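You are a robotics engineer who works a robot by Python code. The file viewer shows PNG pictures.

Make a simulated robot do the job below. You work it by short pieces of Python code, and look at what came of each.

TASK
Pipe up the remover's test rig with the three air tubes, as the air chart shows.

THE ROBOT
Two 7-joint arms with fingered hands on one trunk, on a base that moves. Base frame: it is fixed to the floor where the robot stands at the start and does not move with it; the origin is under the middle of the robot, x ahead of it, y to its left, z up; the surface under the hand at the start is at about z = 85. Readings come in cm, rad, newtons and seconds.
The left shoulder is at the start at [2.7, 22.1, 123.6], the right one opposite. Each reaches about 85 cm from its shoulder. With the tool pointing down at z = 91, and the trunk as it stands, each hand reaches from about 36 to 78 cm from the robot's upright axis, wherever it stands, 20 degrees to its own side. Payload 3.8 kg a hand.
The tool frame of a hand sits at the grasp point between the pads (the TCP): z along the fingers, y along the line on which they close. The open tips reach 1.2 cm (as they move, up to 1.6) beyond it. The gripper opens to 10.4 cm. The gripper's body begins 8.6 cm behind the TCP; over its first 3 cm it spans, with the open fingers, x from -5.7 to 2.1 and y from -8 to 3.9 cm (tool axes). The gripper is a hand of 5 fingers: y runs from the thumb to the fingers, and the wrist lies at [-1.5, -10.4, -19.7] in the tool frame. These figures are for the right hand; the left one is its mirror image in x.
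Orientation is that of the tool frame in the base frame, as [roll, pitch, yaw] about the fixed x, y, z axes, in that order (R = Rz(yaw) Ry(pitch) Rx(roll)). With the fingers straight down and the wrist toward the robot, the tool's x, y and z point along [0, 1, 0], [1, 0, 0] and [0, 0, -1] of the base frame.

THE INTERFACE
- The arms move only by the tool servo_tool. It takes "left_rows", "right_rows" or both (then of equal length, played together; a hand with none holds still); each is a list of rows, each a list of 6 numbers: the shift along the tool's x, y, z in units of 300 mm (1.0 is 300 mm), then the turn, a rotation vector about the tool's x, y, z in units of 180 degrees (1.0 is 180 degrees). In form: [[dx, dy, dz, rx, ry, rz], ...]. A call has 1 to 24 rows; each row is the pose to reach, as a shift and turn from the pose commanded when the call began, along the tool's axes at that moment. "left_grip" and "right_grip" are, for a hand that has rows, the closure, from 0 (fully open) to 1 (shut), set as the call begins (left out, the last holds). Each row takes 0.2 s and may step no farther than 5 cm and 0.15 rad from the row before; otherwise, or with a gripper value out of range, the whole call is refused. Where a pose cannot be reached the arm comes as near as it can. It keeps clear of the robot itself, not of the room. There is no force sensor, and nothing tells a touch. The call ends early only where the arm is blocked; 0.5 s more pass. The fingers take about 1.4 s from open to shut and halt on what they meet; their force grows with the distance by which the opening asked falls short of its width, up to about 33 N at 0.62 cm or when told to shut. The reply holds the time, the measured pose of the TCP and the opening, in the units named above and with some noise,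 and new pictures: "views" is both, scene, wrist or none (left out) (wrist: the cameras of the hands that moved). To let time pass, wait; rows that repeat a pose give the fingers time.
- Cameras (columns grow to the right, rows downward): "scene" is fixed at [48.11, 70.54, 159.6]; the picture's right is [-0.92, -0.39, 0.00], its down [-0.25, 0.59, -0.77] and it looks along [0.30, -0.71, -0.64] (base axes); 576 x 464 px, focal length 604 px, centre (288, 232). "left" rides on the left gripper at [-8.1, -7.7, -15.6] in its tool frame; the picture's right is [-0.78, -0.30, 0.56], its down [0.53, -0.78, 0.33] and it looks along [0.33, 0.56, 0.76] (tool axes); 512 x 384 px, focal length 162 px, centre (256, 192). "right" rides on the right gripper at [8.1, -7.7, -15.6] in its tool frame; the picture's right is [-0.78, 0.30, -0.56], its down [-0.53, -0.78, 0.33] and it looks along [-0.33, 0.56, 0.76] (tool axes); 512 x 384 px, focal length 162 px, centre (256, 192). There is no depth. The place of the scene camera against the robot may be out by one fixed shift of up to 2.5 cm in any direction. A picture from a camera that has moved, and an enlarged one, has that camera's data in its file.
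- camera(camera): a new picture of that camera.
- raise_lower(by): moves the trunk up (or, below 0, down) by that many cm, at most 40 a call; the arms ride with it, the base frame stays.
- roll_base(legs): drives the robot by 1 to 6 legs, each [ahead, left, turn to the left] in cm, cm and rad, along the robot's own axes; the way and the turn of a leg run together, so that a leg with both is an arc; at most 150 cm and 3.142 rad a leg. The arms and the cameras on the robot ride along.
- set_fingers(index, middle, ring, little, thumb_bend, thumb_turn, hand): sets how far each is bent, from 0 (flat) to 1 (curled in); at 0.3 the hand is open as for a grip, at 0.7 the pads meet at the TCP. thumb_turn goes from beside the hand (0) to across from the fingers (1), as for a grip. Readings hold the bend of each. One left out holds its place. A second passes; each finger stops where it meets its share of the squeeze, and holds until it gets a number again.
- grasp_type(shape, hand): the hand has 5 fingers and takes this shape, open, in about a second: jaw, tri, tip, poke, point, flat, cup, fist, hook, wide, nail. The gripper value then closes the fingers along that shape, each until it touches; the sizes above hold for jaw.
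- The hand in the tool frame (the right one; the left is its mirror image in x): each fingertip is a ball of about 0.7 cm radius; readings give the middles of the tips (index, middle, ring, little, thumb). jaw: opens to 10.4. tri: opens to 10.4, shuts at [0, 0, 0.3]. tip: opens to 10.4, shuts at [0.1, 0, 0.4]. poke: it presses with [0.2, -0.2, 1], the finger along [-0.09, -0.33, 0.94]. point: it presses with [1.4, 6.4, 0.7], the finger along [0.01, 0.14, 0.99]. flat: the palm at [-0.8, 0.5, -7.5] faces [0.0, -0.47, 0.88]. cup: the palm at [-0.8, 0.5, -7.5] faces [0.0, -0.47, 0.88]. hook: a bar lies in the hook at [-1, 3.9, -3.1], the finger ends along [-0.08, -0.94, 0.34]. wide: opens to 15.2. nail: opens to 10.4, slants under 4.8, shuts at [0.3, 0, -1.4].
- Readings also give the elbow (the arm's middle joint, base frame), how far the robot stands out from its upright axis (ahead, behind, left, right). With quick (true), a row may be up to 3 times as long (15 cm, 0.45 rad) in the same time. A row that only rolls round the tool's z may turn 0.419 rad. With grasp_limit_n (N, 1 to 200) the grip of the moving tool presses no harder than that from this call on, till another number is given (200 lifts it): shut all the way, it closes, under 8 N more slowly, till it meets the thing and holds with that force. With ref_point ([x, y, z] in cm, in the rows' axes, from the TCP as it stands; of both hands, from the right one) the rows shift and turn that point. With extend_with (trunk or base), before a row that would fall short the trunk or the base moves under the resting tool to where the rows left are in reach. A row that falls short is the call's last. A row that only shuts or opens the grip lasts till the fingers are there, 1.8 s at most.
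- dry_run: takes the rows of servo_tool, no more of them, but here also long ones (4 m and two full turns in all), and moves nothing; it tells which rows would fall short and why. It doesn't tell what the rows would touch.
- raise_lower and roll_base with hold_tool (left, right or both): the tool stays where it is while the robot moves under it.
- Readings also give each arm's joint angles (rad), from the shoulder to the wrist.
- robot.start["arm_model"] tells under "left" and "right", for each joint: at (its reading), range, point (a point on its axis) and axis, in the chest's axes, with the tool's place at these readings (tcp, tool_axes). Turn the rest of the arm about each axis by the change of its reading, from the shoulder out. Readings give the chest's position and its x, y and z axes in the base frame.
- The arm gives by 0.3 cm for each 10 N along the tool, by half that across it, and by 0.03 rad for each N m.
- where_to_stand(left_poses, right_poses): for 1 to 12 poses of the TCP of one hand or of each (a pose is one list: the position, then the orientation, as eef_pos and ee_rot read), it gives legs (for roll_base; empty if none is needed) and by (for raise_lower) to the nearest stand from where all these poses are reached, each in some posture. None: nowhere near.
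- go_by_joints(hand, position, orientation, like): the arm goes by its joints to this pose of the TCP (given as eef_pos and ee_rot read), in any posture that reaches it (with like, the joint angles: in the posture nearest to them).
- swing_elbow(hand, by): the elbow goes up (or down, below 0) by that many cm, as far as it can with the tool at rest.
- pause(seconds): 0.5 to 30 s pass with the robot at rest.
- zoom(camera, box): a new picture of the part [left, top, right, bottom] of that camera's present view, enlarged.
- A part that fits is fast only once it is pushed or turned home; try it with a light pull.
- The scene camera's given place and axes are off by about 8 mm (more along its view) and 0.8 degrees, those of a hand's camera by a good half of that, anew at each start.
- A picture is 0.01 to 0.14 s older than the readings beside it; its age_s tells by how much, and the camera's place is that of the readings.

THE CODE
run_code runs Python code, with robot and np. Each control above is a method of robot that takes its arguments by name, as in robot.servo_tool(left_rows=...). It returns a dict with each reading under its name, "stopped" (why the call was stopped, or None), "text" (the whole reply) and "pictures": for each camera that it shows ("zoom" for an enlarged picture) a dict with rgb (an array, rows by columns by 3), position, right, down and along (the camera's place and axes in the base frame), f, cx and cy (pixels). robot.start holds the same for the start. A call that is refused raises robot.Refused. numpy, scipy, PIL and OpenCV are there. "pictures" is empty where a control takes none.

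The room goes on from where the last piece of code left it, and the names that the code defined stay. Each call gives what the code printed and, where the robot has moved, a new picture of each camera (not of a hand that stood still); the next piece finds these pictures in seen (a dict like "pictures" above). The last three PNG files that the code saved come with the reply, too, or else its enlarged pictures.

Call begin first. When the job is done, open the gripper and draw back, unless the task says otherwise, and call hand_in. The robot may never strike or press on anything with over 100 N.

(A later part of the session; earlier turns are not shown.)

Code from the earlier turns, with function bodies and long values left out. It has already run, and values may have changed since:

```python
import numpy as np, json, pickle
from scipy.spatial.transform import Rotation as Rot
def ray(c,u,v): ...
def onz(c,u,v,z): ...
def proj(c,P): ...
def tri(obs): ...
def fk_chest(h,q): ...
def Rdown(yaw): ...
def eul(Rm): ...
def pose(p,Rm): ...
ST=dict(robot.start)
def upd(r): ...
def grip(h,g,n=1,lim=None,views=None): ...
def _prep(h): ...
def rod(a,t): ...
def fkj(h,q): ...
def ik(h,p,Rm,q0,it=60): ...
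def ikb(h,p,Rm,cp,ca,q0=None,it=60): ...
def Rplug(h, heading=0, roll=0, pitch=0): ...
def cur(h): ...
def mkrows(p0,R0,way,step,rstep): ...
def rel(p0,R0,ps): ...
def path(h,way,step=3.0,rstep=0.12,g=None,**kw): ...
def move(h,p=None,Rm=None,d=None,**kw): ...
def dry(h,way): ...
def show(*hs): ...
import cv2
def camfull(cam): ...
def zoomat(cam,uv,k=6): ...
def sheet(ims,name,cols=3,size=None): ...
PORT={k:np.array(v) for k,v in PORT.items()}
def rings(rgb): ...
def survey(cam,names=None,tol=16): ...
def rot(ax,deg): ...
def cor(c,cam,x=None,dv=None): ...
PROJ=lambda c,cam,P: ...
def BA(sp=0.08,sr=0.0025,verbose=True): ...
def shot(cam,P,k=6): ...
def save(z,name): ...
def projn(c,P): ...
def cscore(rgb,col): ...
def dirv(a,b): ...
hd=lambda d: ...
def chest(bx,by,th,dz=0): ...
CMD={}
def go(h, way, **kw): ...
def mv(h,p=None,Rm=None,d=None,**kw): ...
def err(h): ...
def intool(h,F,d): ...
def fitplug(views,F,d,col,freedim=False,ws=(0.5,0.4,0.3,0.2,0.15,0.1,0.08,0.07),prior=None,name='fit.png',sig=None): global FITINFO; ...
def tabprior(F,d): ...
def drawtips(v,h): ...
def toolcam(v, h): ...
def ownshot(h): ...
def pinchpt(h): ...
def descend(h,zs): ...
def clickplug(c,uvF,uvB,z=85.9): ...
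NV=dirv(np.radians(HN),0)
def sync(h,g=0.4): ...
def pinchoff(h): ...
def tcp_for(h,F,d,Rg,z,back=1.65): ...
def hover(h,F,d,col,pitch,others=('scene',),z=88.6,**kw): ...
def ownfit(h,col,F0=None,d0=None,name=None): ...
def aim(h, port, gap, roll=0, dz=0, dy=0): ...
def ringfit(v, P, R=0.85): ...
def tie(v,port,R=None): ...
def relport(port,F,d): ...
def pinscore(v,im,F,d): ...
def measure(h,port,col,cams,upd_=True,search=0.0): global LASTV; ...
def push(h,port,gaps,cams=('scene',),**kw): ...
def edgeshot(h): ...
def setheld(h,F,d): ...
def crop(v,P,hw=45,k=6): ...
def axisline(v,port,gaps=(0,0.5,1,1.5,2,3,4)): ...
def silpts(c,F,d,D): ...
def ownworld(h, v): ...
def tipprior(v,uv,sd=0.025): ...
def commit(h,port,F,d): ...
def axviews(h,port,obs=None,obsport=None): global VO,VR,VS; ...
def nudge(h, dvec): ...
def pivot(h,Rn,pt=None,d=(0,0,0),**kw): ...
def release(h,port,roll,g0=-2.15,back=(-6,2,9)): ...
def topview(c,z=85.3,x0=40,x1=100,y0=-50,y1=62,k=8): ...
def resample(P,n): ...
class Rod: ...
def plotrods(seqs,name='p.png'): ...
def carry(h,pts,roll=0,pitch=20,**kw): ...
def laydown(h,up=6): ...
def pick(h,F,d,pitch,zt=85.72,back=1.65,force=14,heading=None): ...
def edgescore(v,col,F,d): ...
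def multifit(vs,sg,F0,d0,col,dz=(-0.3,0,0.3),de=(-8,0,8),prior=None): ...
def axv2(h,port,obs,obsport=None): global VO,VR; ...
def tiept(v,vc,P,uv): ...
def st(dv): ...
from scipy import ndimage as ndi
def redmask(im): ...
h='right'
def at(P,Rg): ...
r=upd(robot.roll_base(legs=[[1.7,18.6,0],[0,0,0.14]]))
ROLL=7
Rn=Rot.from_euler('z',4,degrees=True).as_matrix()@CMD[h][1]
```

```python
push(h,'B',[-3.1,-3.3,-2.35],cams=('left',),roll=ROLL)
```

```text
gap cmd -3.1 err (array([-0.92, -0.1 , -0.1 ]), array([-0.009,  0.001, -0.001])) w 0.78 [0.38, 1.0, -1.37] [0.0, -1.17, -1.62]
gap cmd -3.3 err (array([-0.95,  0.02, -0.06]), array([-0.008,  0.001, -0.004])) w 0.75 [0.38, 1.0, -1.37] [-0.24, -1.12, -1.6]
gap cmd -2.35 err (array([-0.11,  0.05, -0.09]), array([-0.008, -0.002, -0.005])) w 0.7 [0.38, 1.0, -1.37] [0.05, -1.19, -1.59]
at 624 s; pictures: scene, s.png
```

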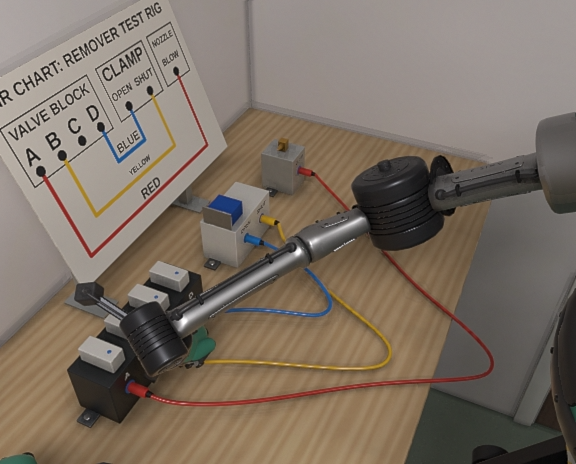

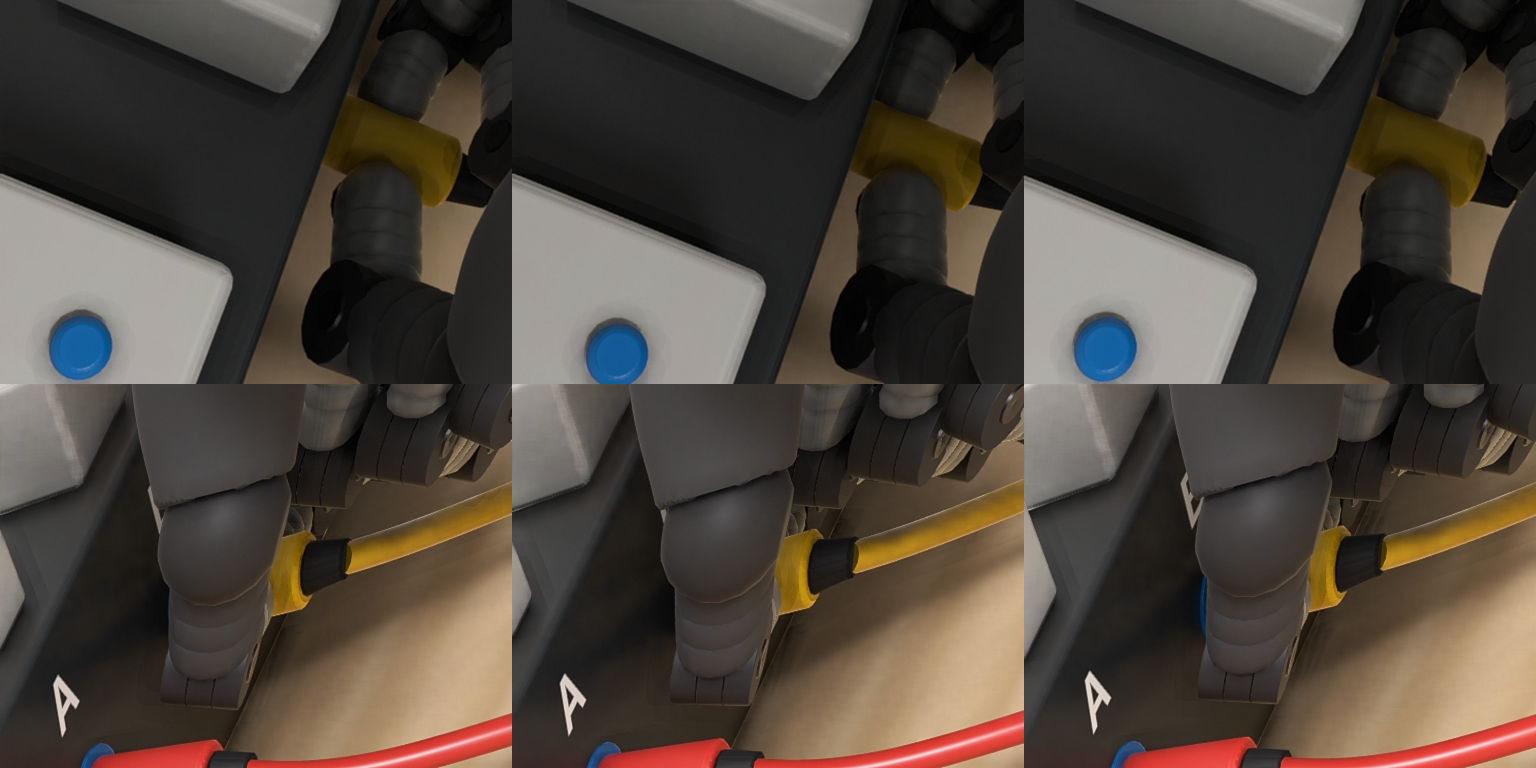

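```python
ims=[ownshot(h)['rgb']]
grip(h,1.0,n=3,lim=3)
mv(h,*aim(h,'B',-1.8,roll=ROLL),step=0.2);print('tug',err(h),ST[h+'_grip_width']);ims.append(shot('left',PORT['B']-NV*1.5,6)['rgb'])
grip(h,0.77,n=3);ims.append(ownshot(h)['rgb']);print(ST[h+'_grip_width'])
p0,R0=CMD[h];go(h,[(p0-R0[:,2]*3,R0),(p0+np.array([-7,-4,9]),R0)],step=1.2)
ims+=[shot(h,PORT['B']-NV*1.5,6)['rgb'],shot('left',PORT['B']-NV*1.5+[0,2,0],5)['rgb']]
sheet(ims,'s.png')
```

```text
tug (array([ 0.1, -0.1, -0.1]), array([-0.006,  0.002, -0.002])) 0.78
2.37
at 630 s; pictures: scene, right, s.png
```

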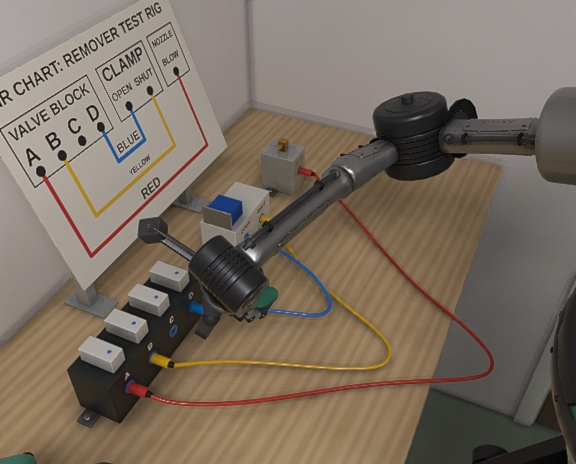

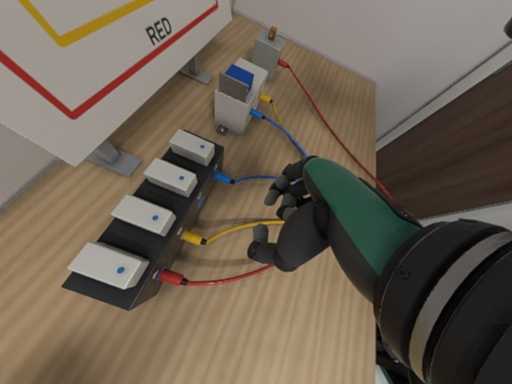

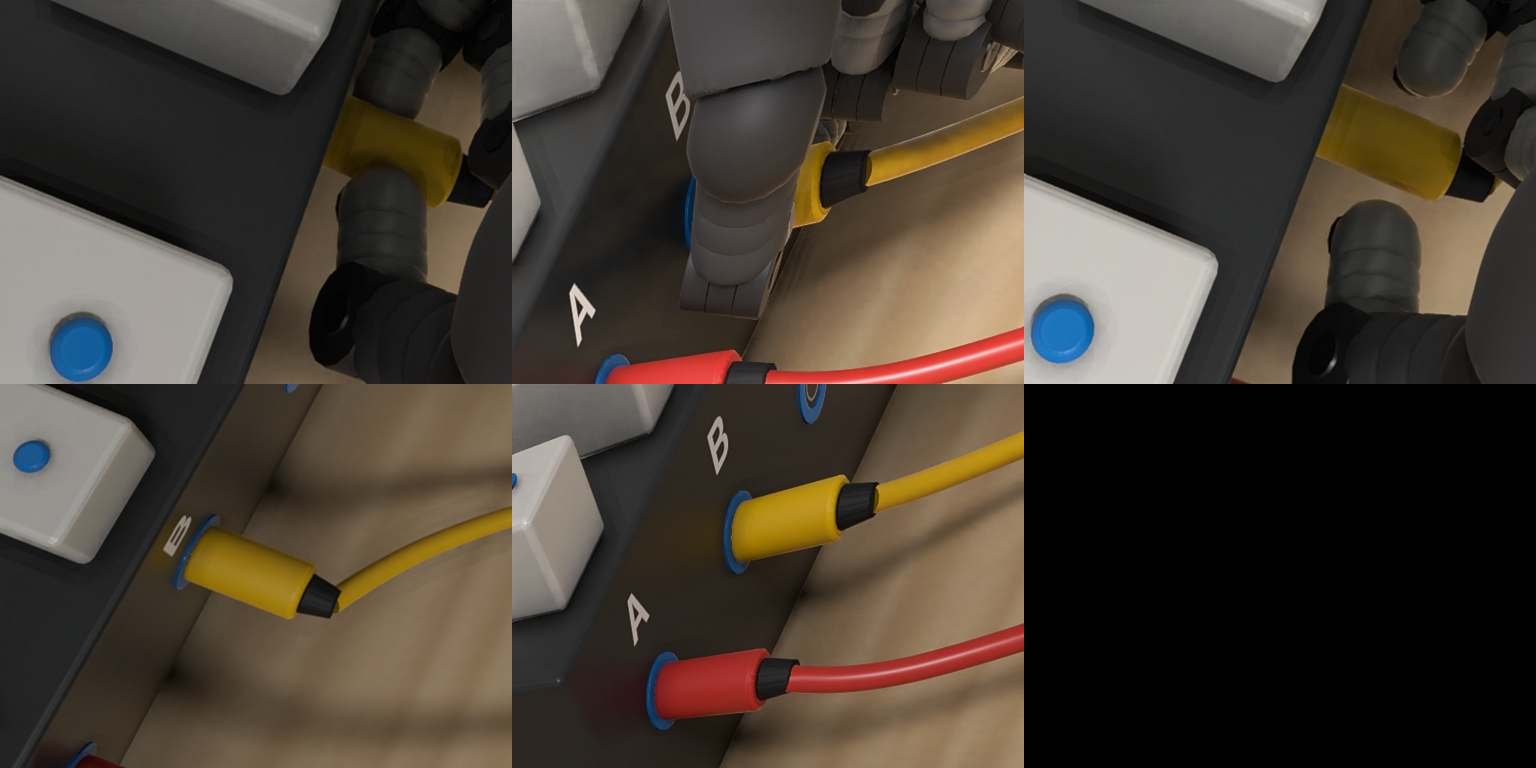

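```python
sync('left');go('left',[([80,56,100],Rdown(52)),([68,58,110],Rdown(55))],step=2.5)
sync(h);way=[([68,18,101],Rplug(h,20,0,15)),([66,-2,102],Rplug(h,35,0,15))]
print(dry(h,way).split('\n')[0]);go(h,way,step=2.5)
sheet([topview(cor(camfull('scene'),'scene'))],'c.png')
ims=[]
for p in ('A','B','D','OPEN','SHUT','BLOW'):
    v=shot('scene',PORT[p]-NV*1.8,6);ims.append(crop(v,PORT[p]-NV*1.8,125,2)['rgb'])
sheet(ims,'s.png')
```

```text
every row is in reach
at 636 s; pictures: scene, right, left, c.png, s.png
```

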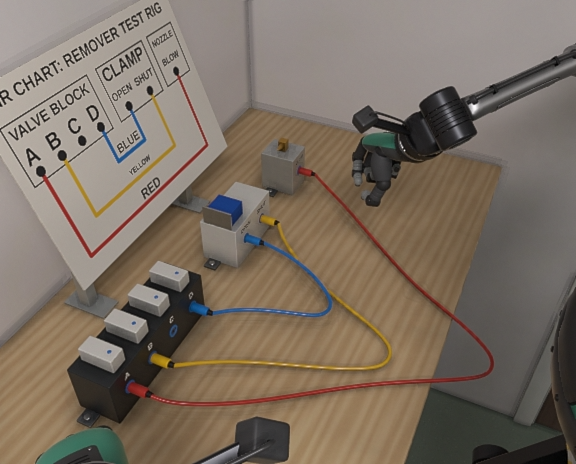

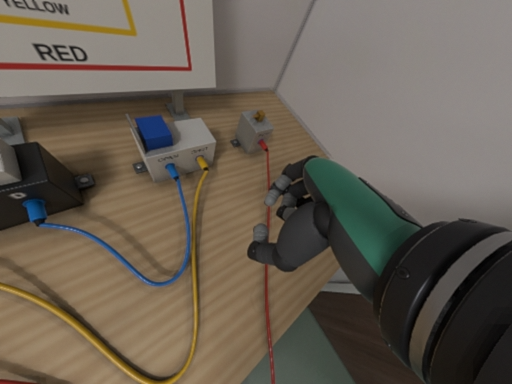

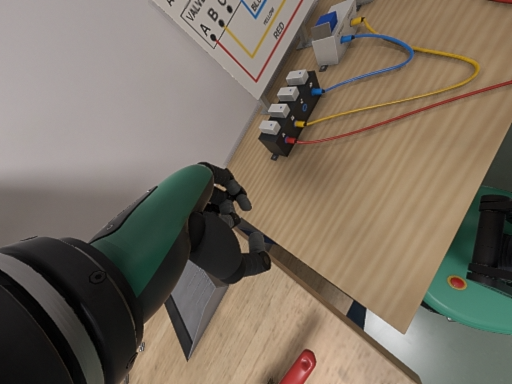

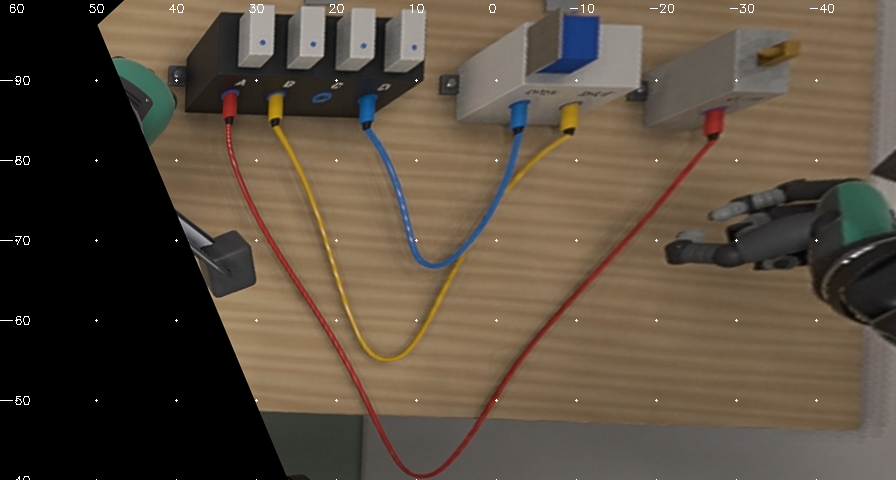

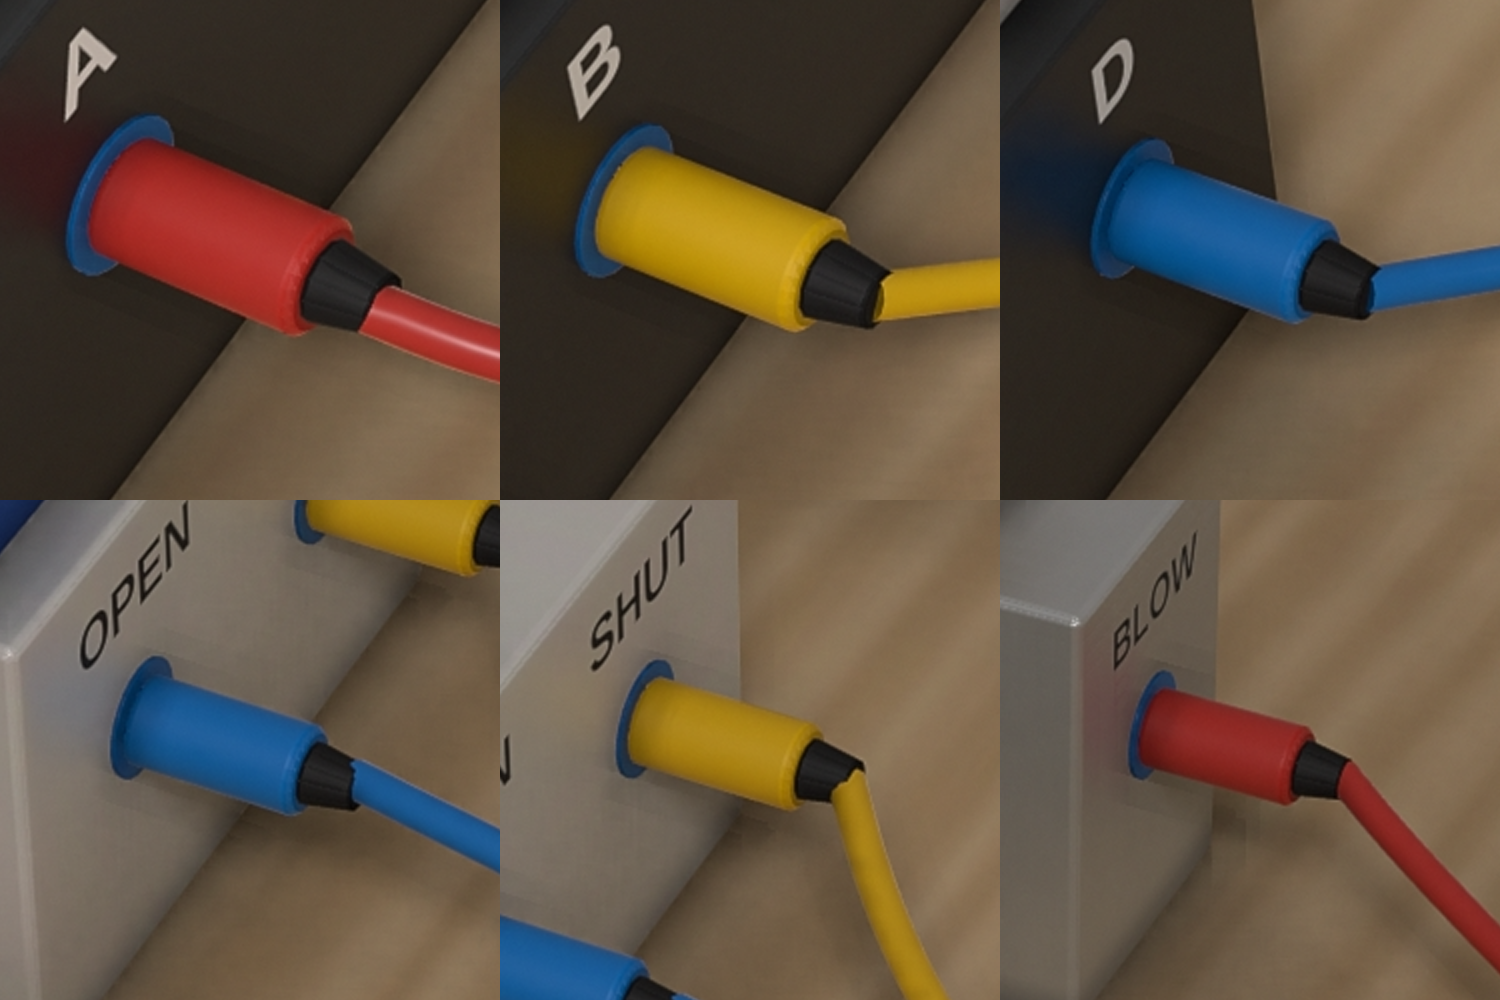

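```python
for p,col in (('A','red'),('B','yellow'),('D','blue'),('OPEN','blue'),('SHUT','yellow'),('BLOW','red')):
    v=shot('scene',PORT[p]-NV*1.8,6);cs=cv2.GaussianBlur(v['rgb'],(0,0),1).astype(float)
    ts=np.arange(1.8,3.6,0.01);uv=projn(v,PORT[p]-np.outer(ts,NV))-.5
    val=ndi.map_coordinates(cs.max(2),[uv[:,1],uv[:,0]],order=1);print(p,'sleeve/boot edge at %.2f cm'%ts[np.argmin(np.gradient(val))])
save(robot.zoom(camera='scene',box=[0,0,300,290])['pictures']['zoom'],'chart.png')
mv(h,[62,2,108],Rplug(h,55,0,10),step=2.5)
r=upd(robot.roll_base(legs=[[0,0,-0.136],[-15,-10,0]]));print(r['stopped']);CMD['left']=CMD['right']=None
for hh in ('left','right'): grip(hh,0.0,n=2,lim=200)
upd(robot.pause(seconds=3));show('left','right')
```

```text
A sleeve/boot edge at 2.57 cm
B sleeve/boot edge at 2.59 cm
D sleeve/boot edge at 2.57 cm
OPEN sleeve/boot edge at 2.62 cm
SHUT sleeve/boot edge at 2.60 cm
BLOW sleeve/boot edge at 2.61 cm
Traceback (most recent call last):
  File "code164", line 6, in <module>
    mv(h,[62,2,108],Rplug(h,55,0,10),step=2.5)
    ~~^^^^^^^^^^^^^^^^^^^^^^^^^^^^^^^^^^^^^^^^
  File "code24", line 20, in mv
    return go(h,[(np.array(p,float),R0 if Rm is None else Rm)],**kw)
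  File "code24", line 15, in go
    CMD[h]=None;raise RuntimeError('fell short %.2f %.3f: '%(err,er)+str(r.get('stopped'))+' '.join(l for l in r['text'].split('\n') if 'reach' in l))
                ^^^^^^^^^^^^^^^^^^^^^^^^^^^^^^^^^^^^^^^^^^^^^^^^^^^^^^^^^^^^^^^^^^^^^^^^^^^^^^^^^^^^^^^^^^^^^^^^^^^^^^^^^^^^^^^^^^^^^^^^^^^^^^^^^^^^^^
RuntimeError: fell short 7.62 0.326: Noneright hand out of reach, approached as far as the arm can: row 1 (row 1: joint 4 at its end (1 is at the shoulder); short by 1.4 cm and 0.052 rad)
at 637 s; pictures: scene, right, chart.png
```

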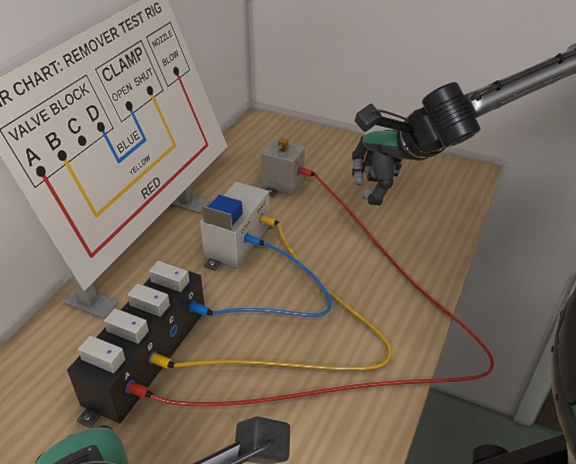

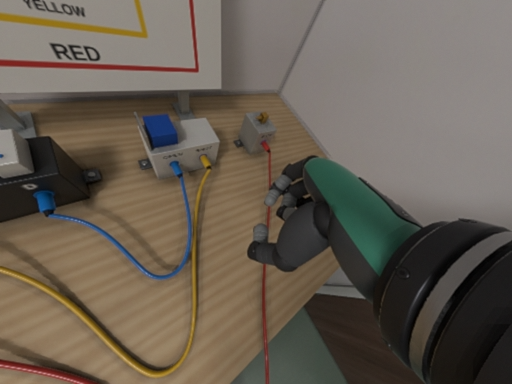

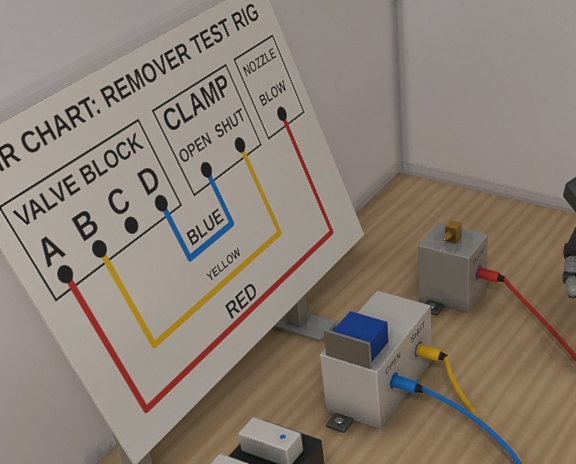

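```python
CMD['left']=CMD['right']=None
for hh in ('left','right'): grip(hh,0.0,n=2,lim=200)
r=upd(robot.roll_base(legs=[[-9,-8,0]]));print(r['stopped'])
upd(robot.pause(seconds=4));show('left','right')
sheet([camfull('scene')['rgb']],'a.png',size=(1152,928))
```

```text
None
left [60.14, 48.87, 109.88] [-3.141, -0.003, 0.954] w 9.56 q [1.258, 1.253, -1.136, 2.11, 1.478, -1.073, 0.089] elb [25.86, 74.87, 125.09]
right [58.04, -10.66, 102.52] [-3.14, -0.255, 0.643] w 9.52 q [1.365, 1.873, -1.627, 2.508, 0.675, -1.286, 1.986] elb [21.95, -26.85, 129.08]
base [19.26, 24.22, 0.135] out [49.9, 38.9, 56.2, 57.6] chest [16.94, 23.79, 127.99] t 654.2
at 655 s; pictures: scene, right, left, a.png
```

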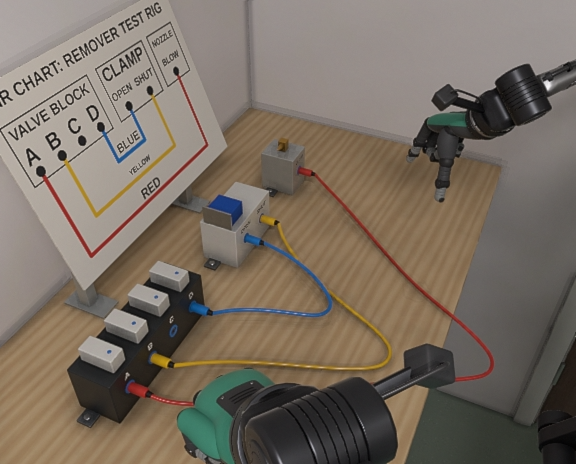

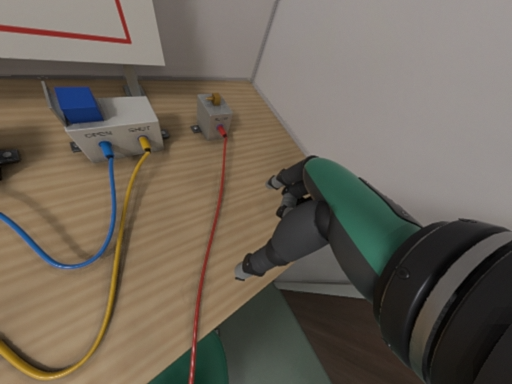

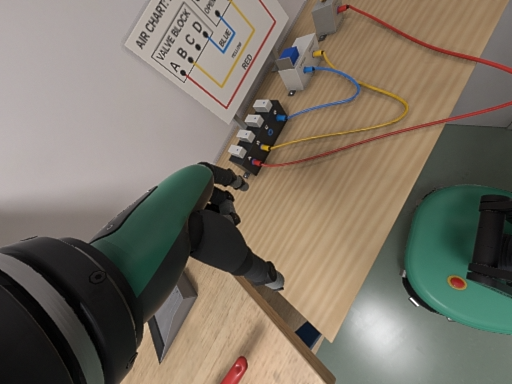

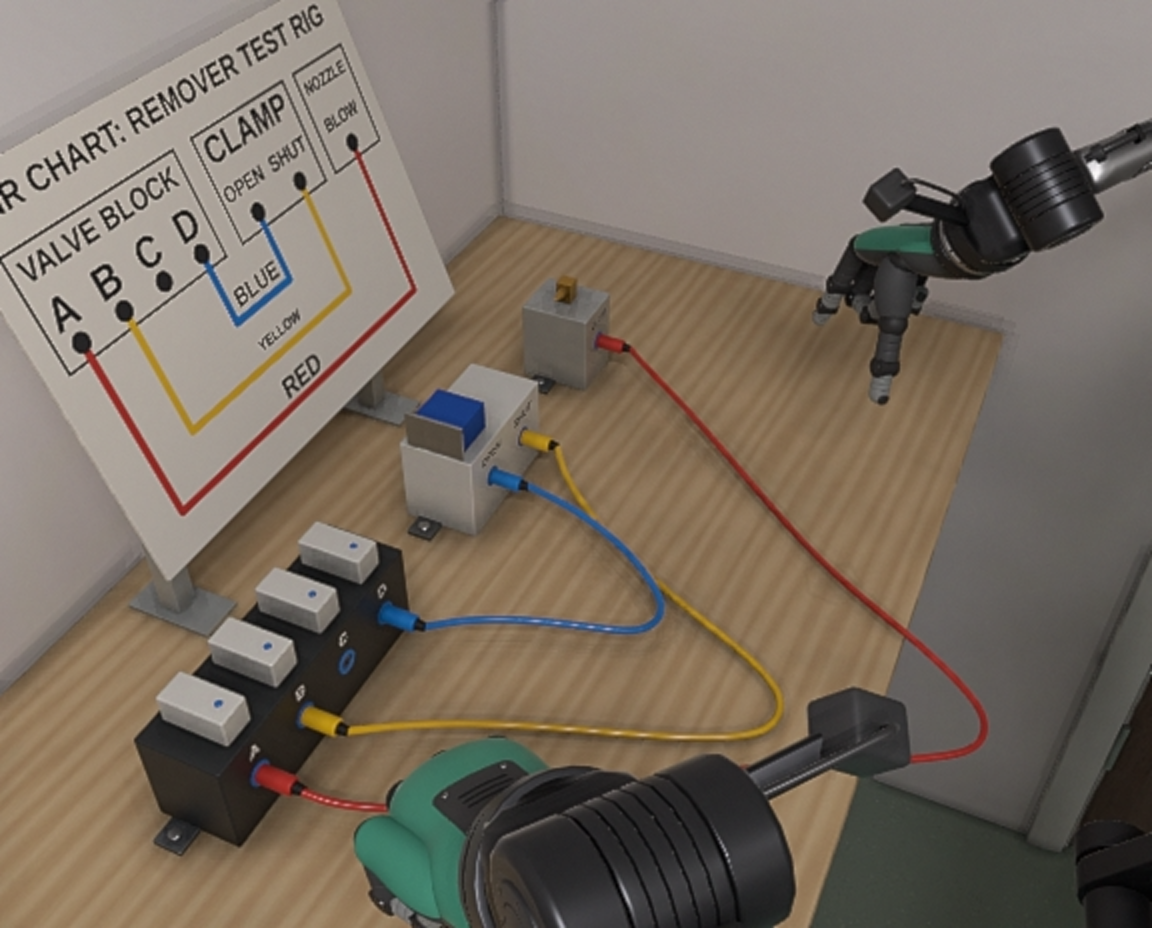

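Request:
hand_in()

```text
Handed in.
```

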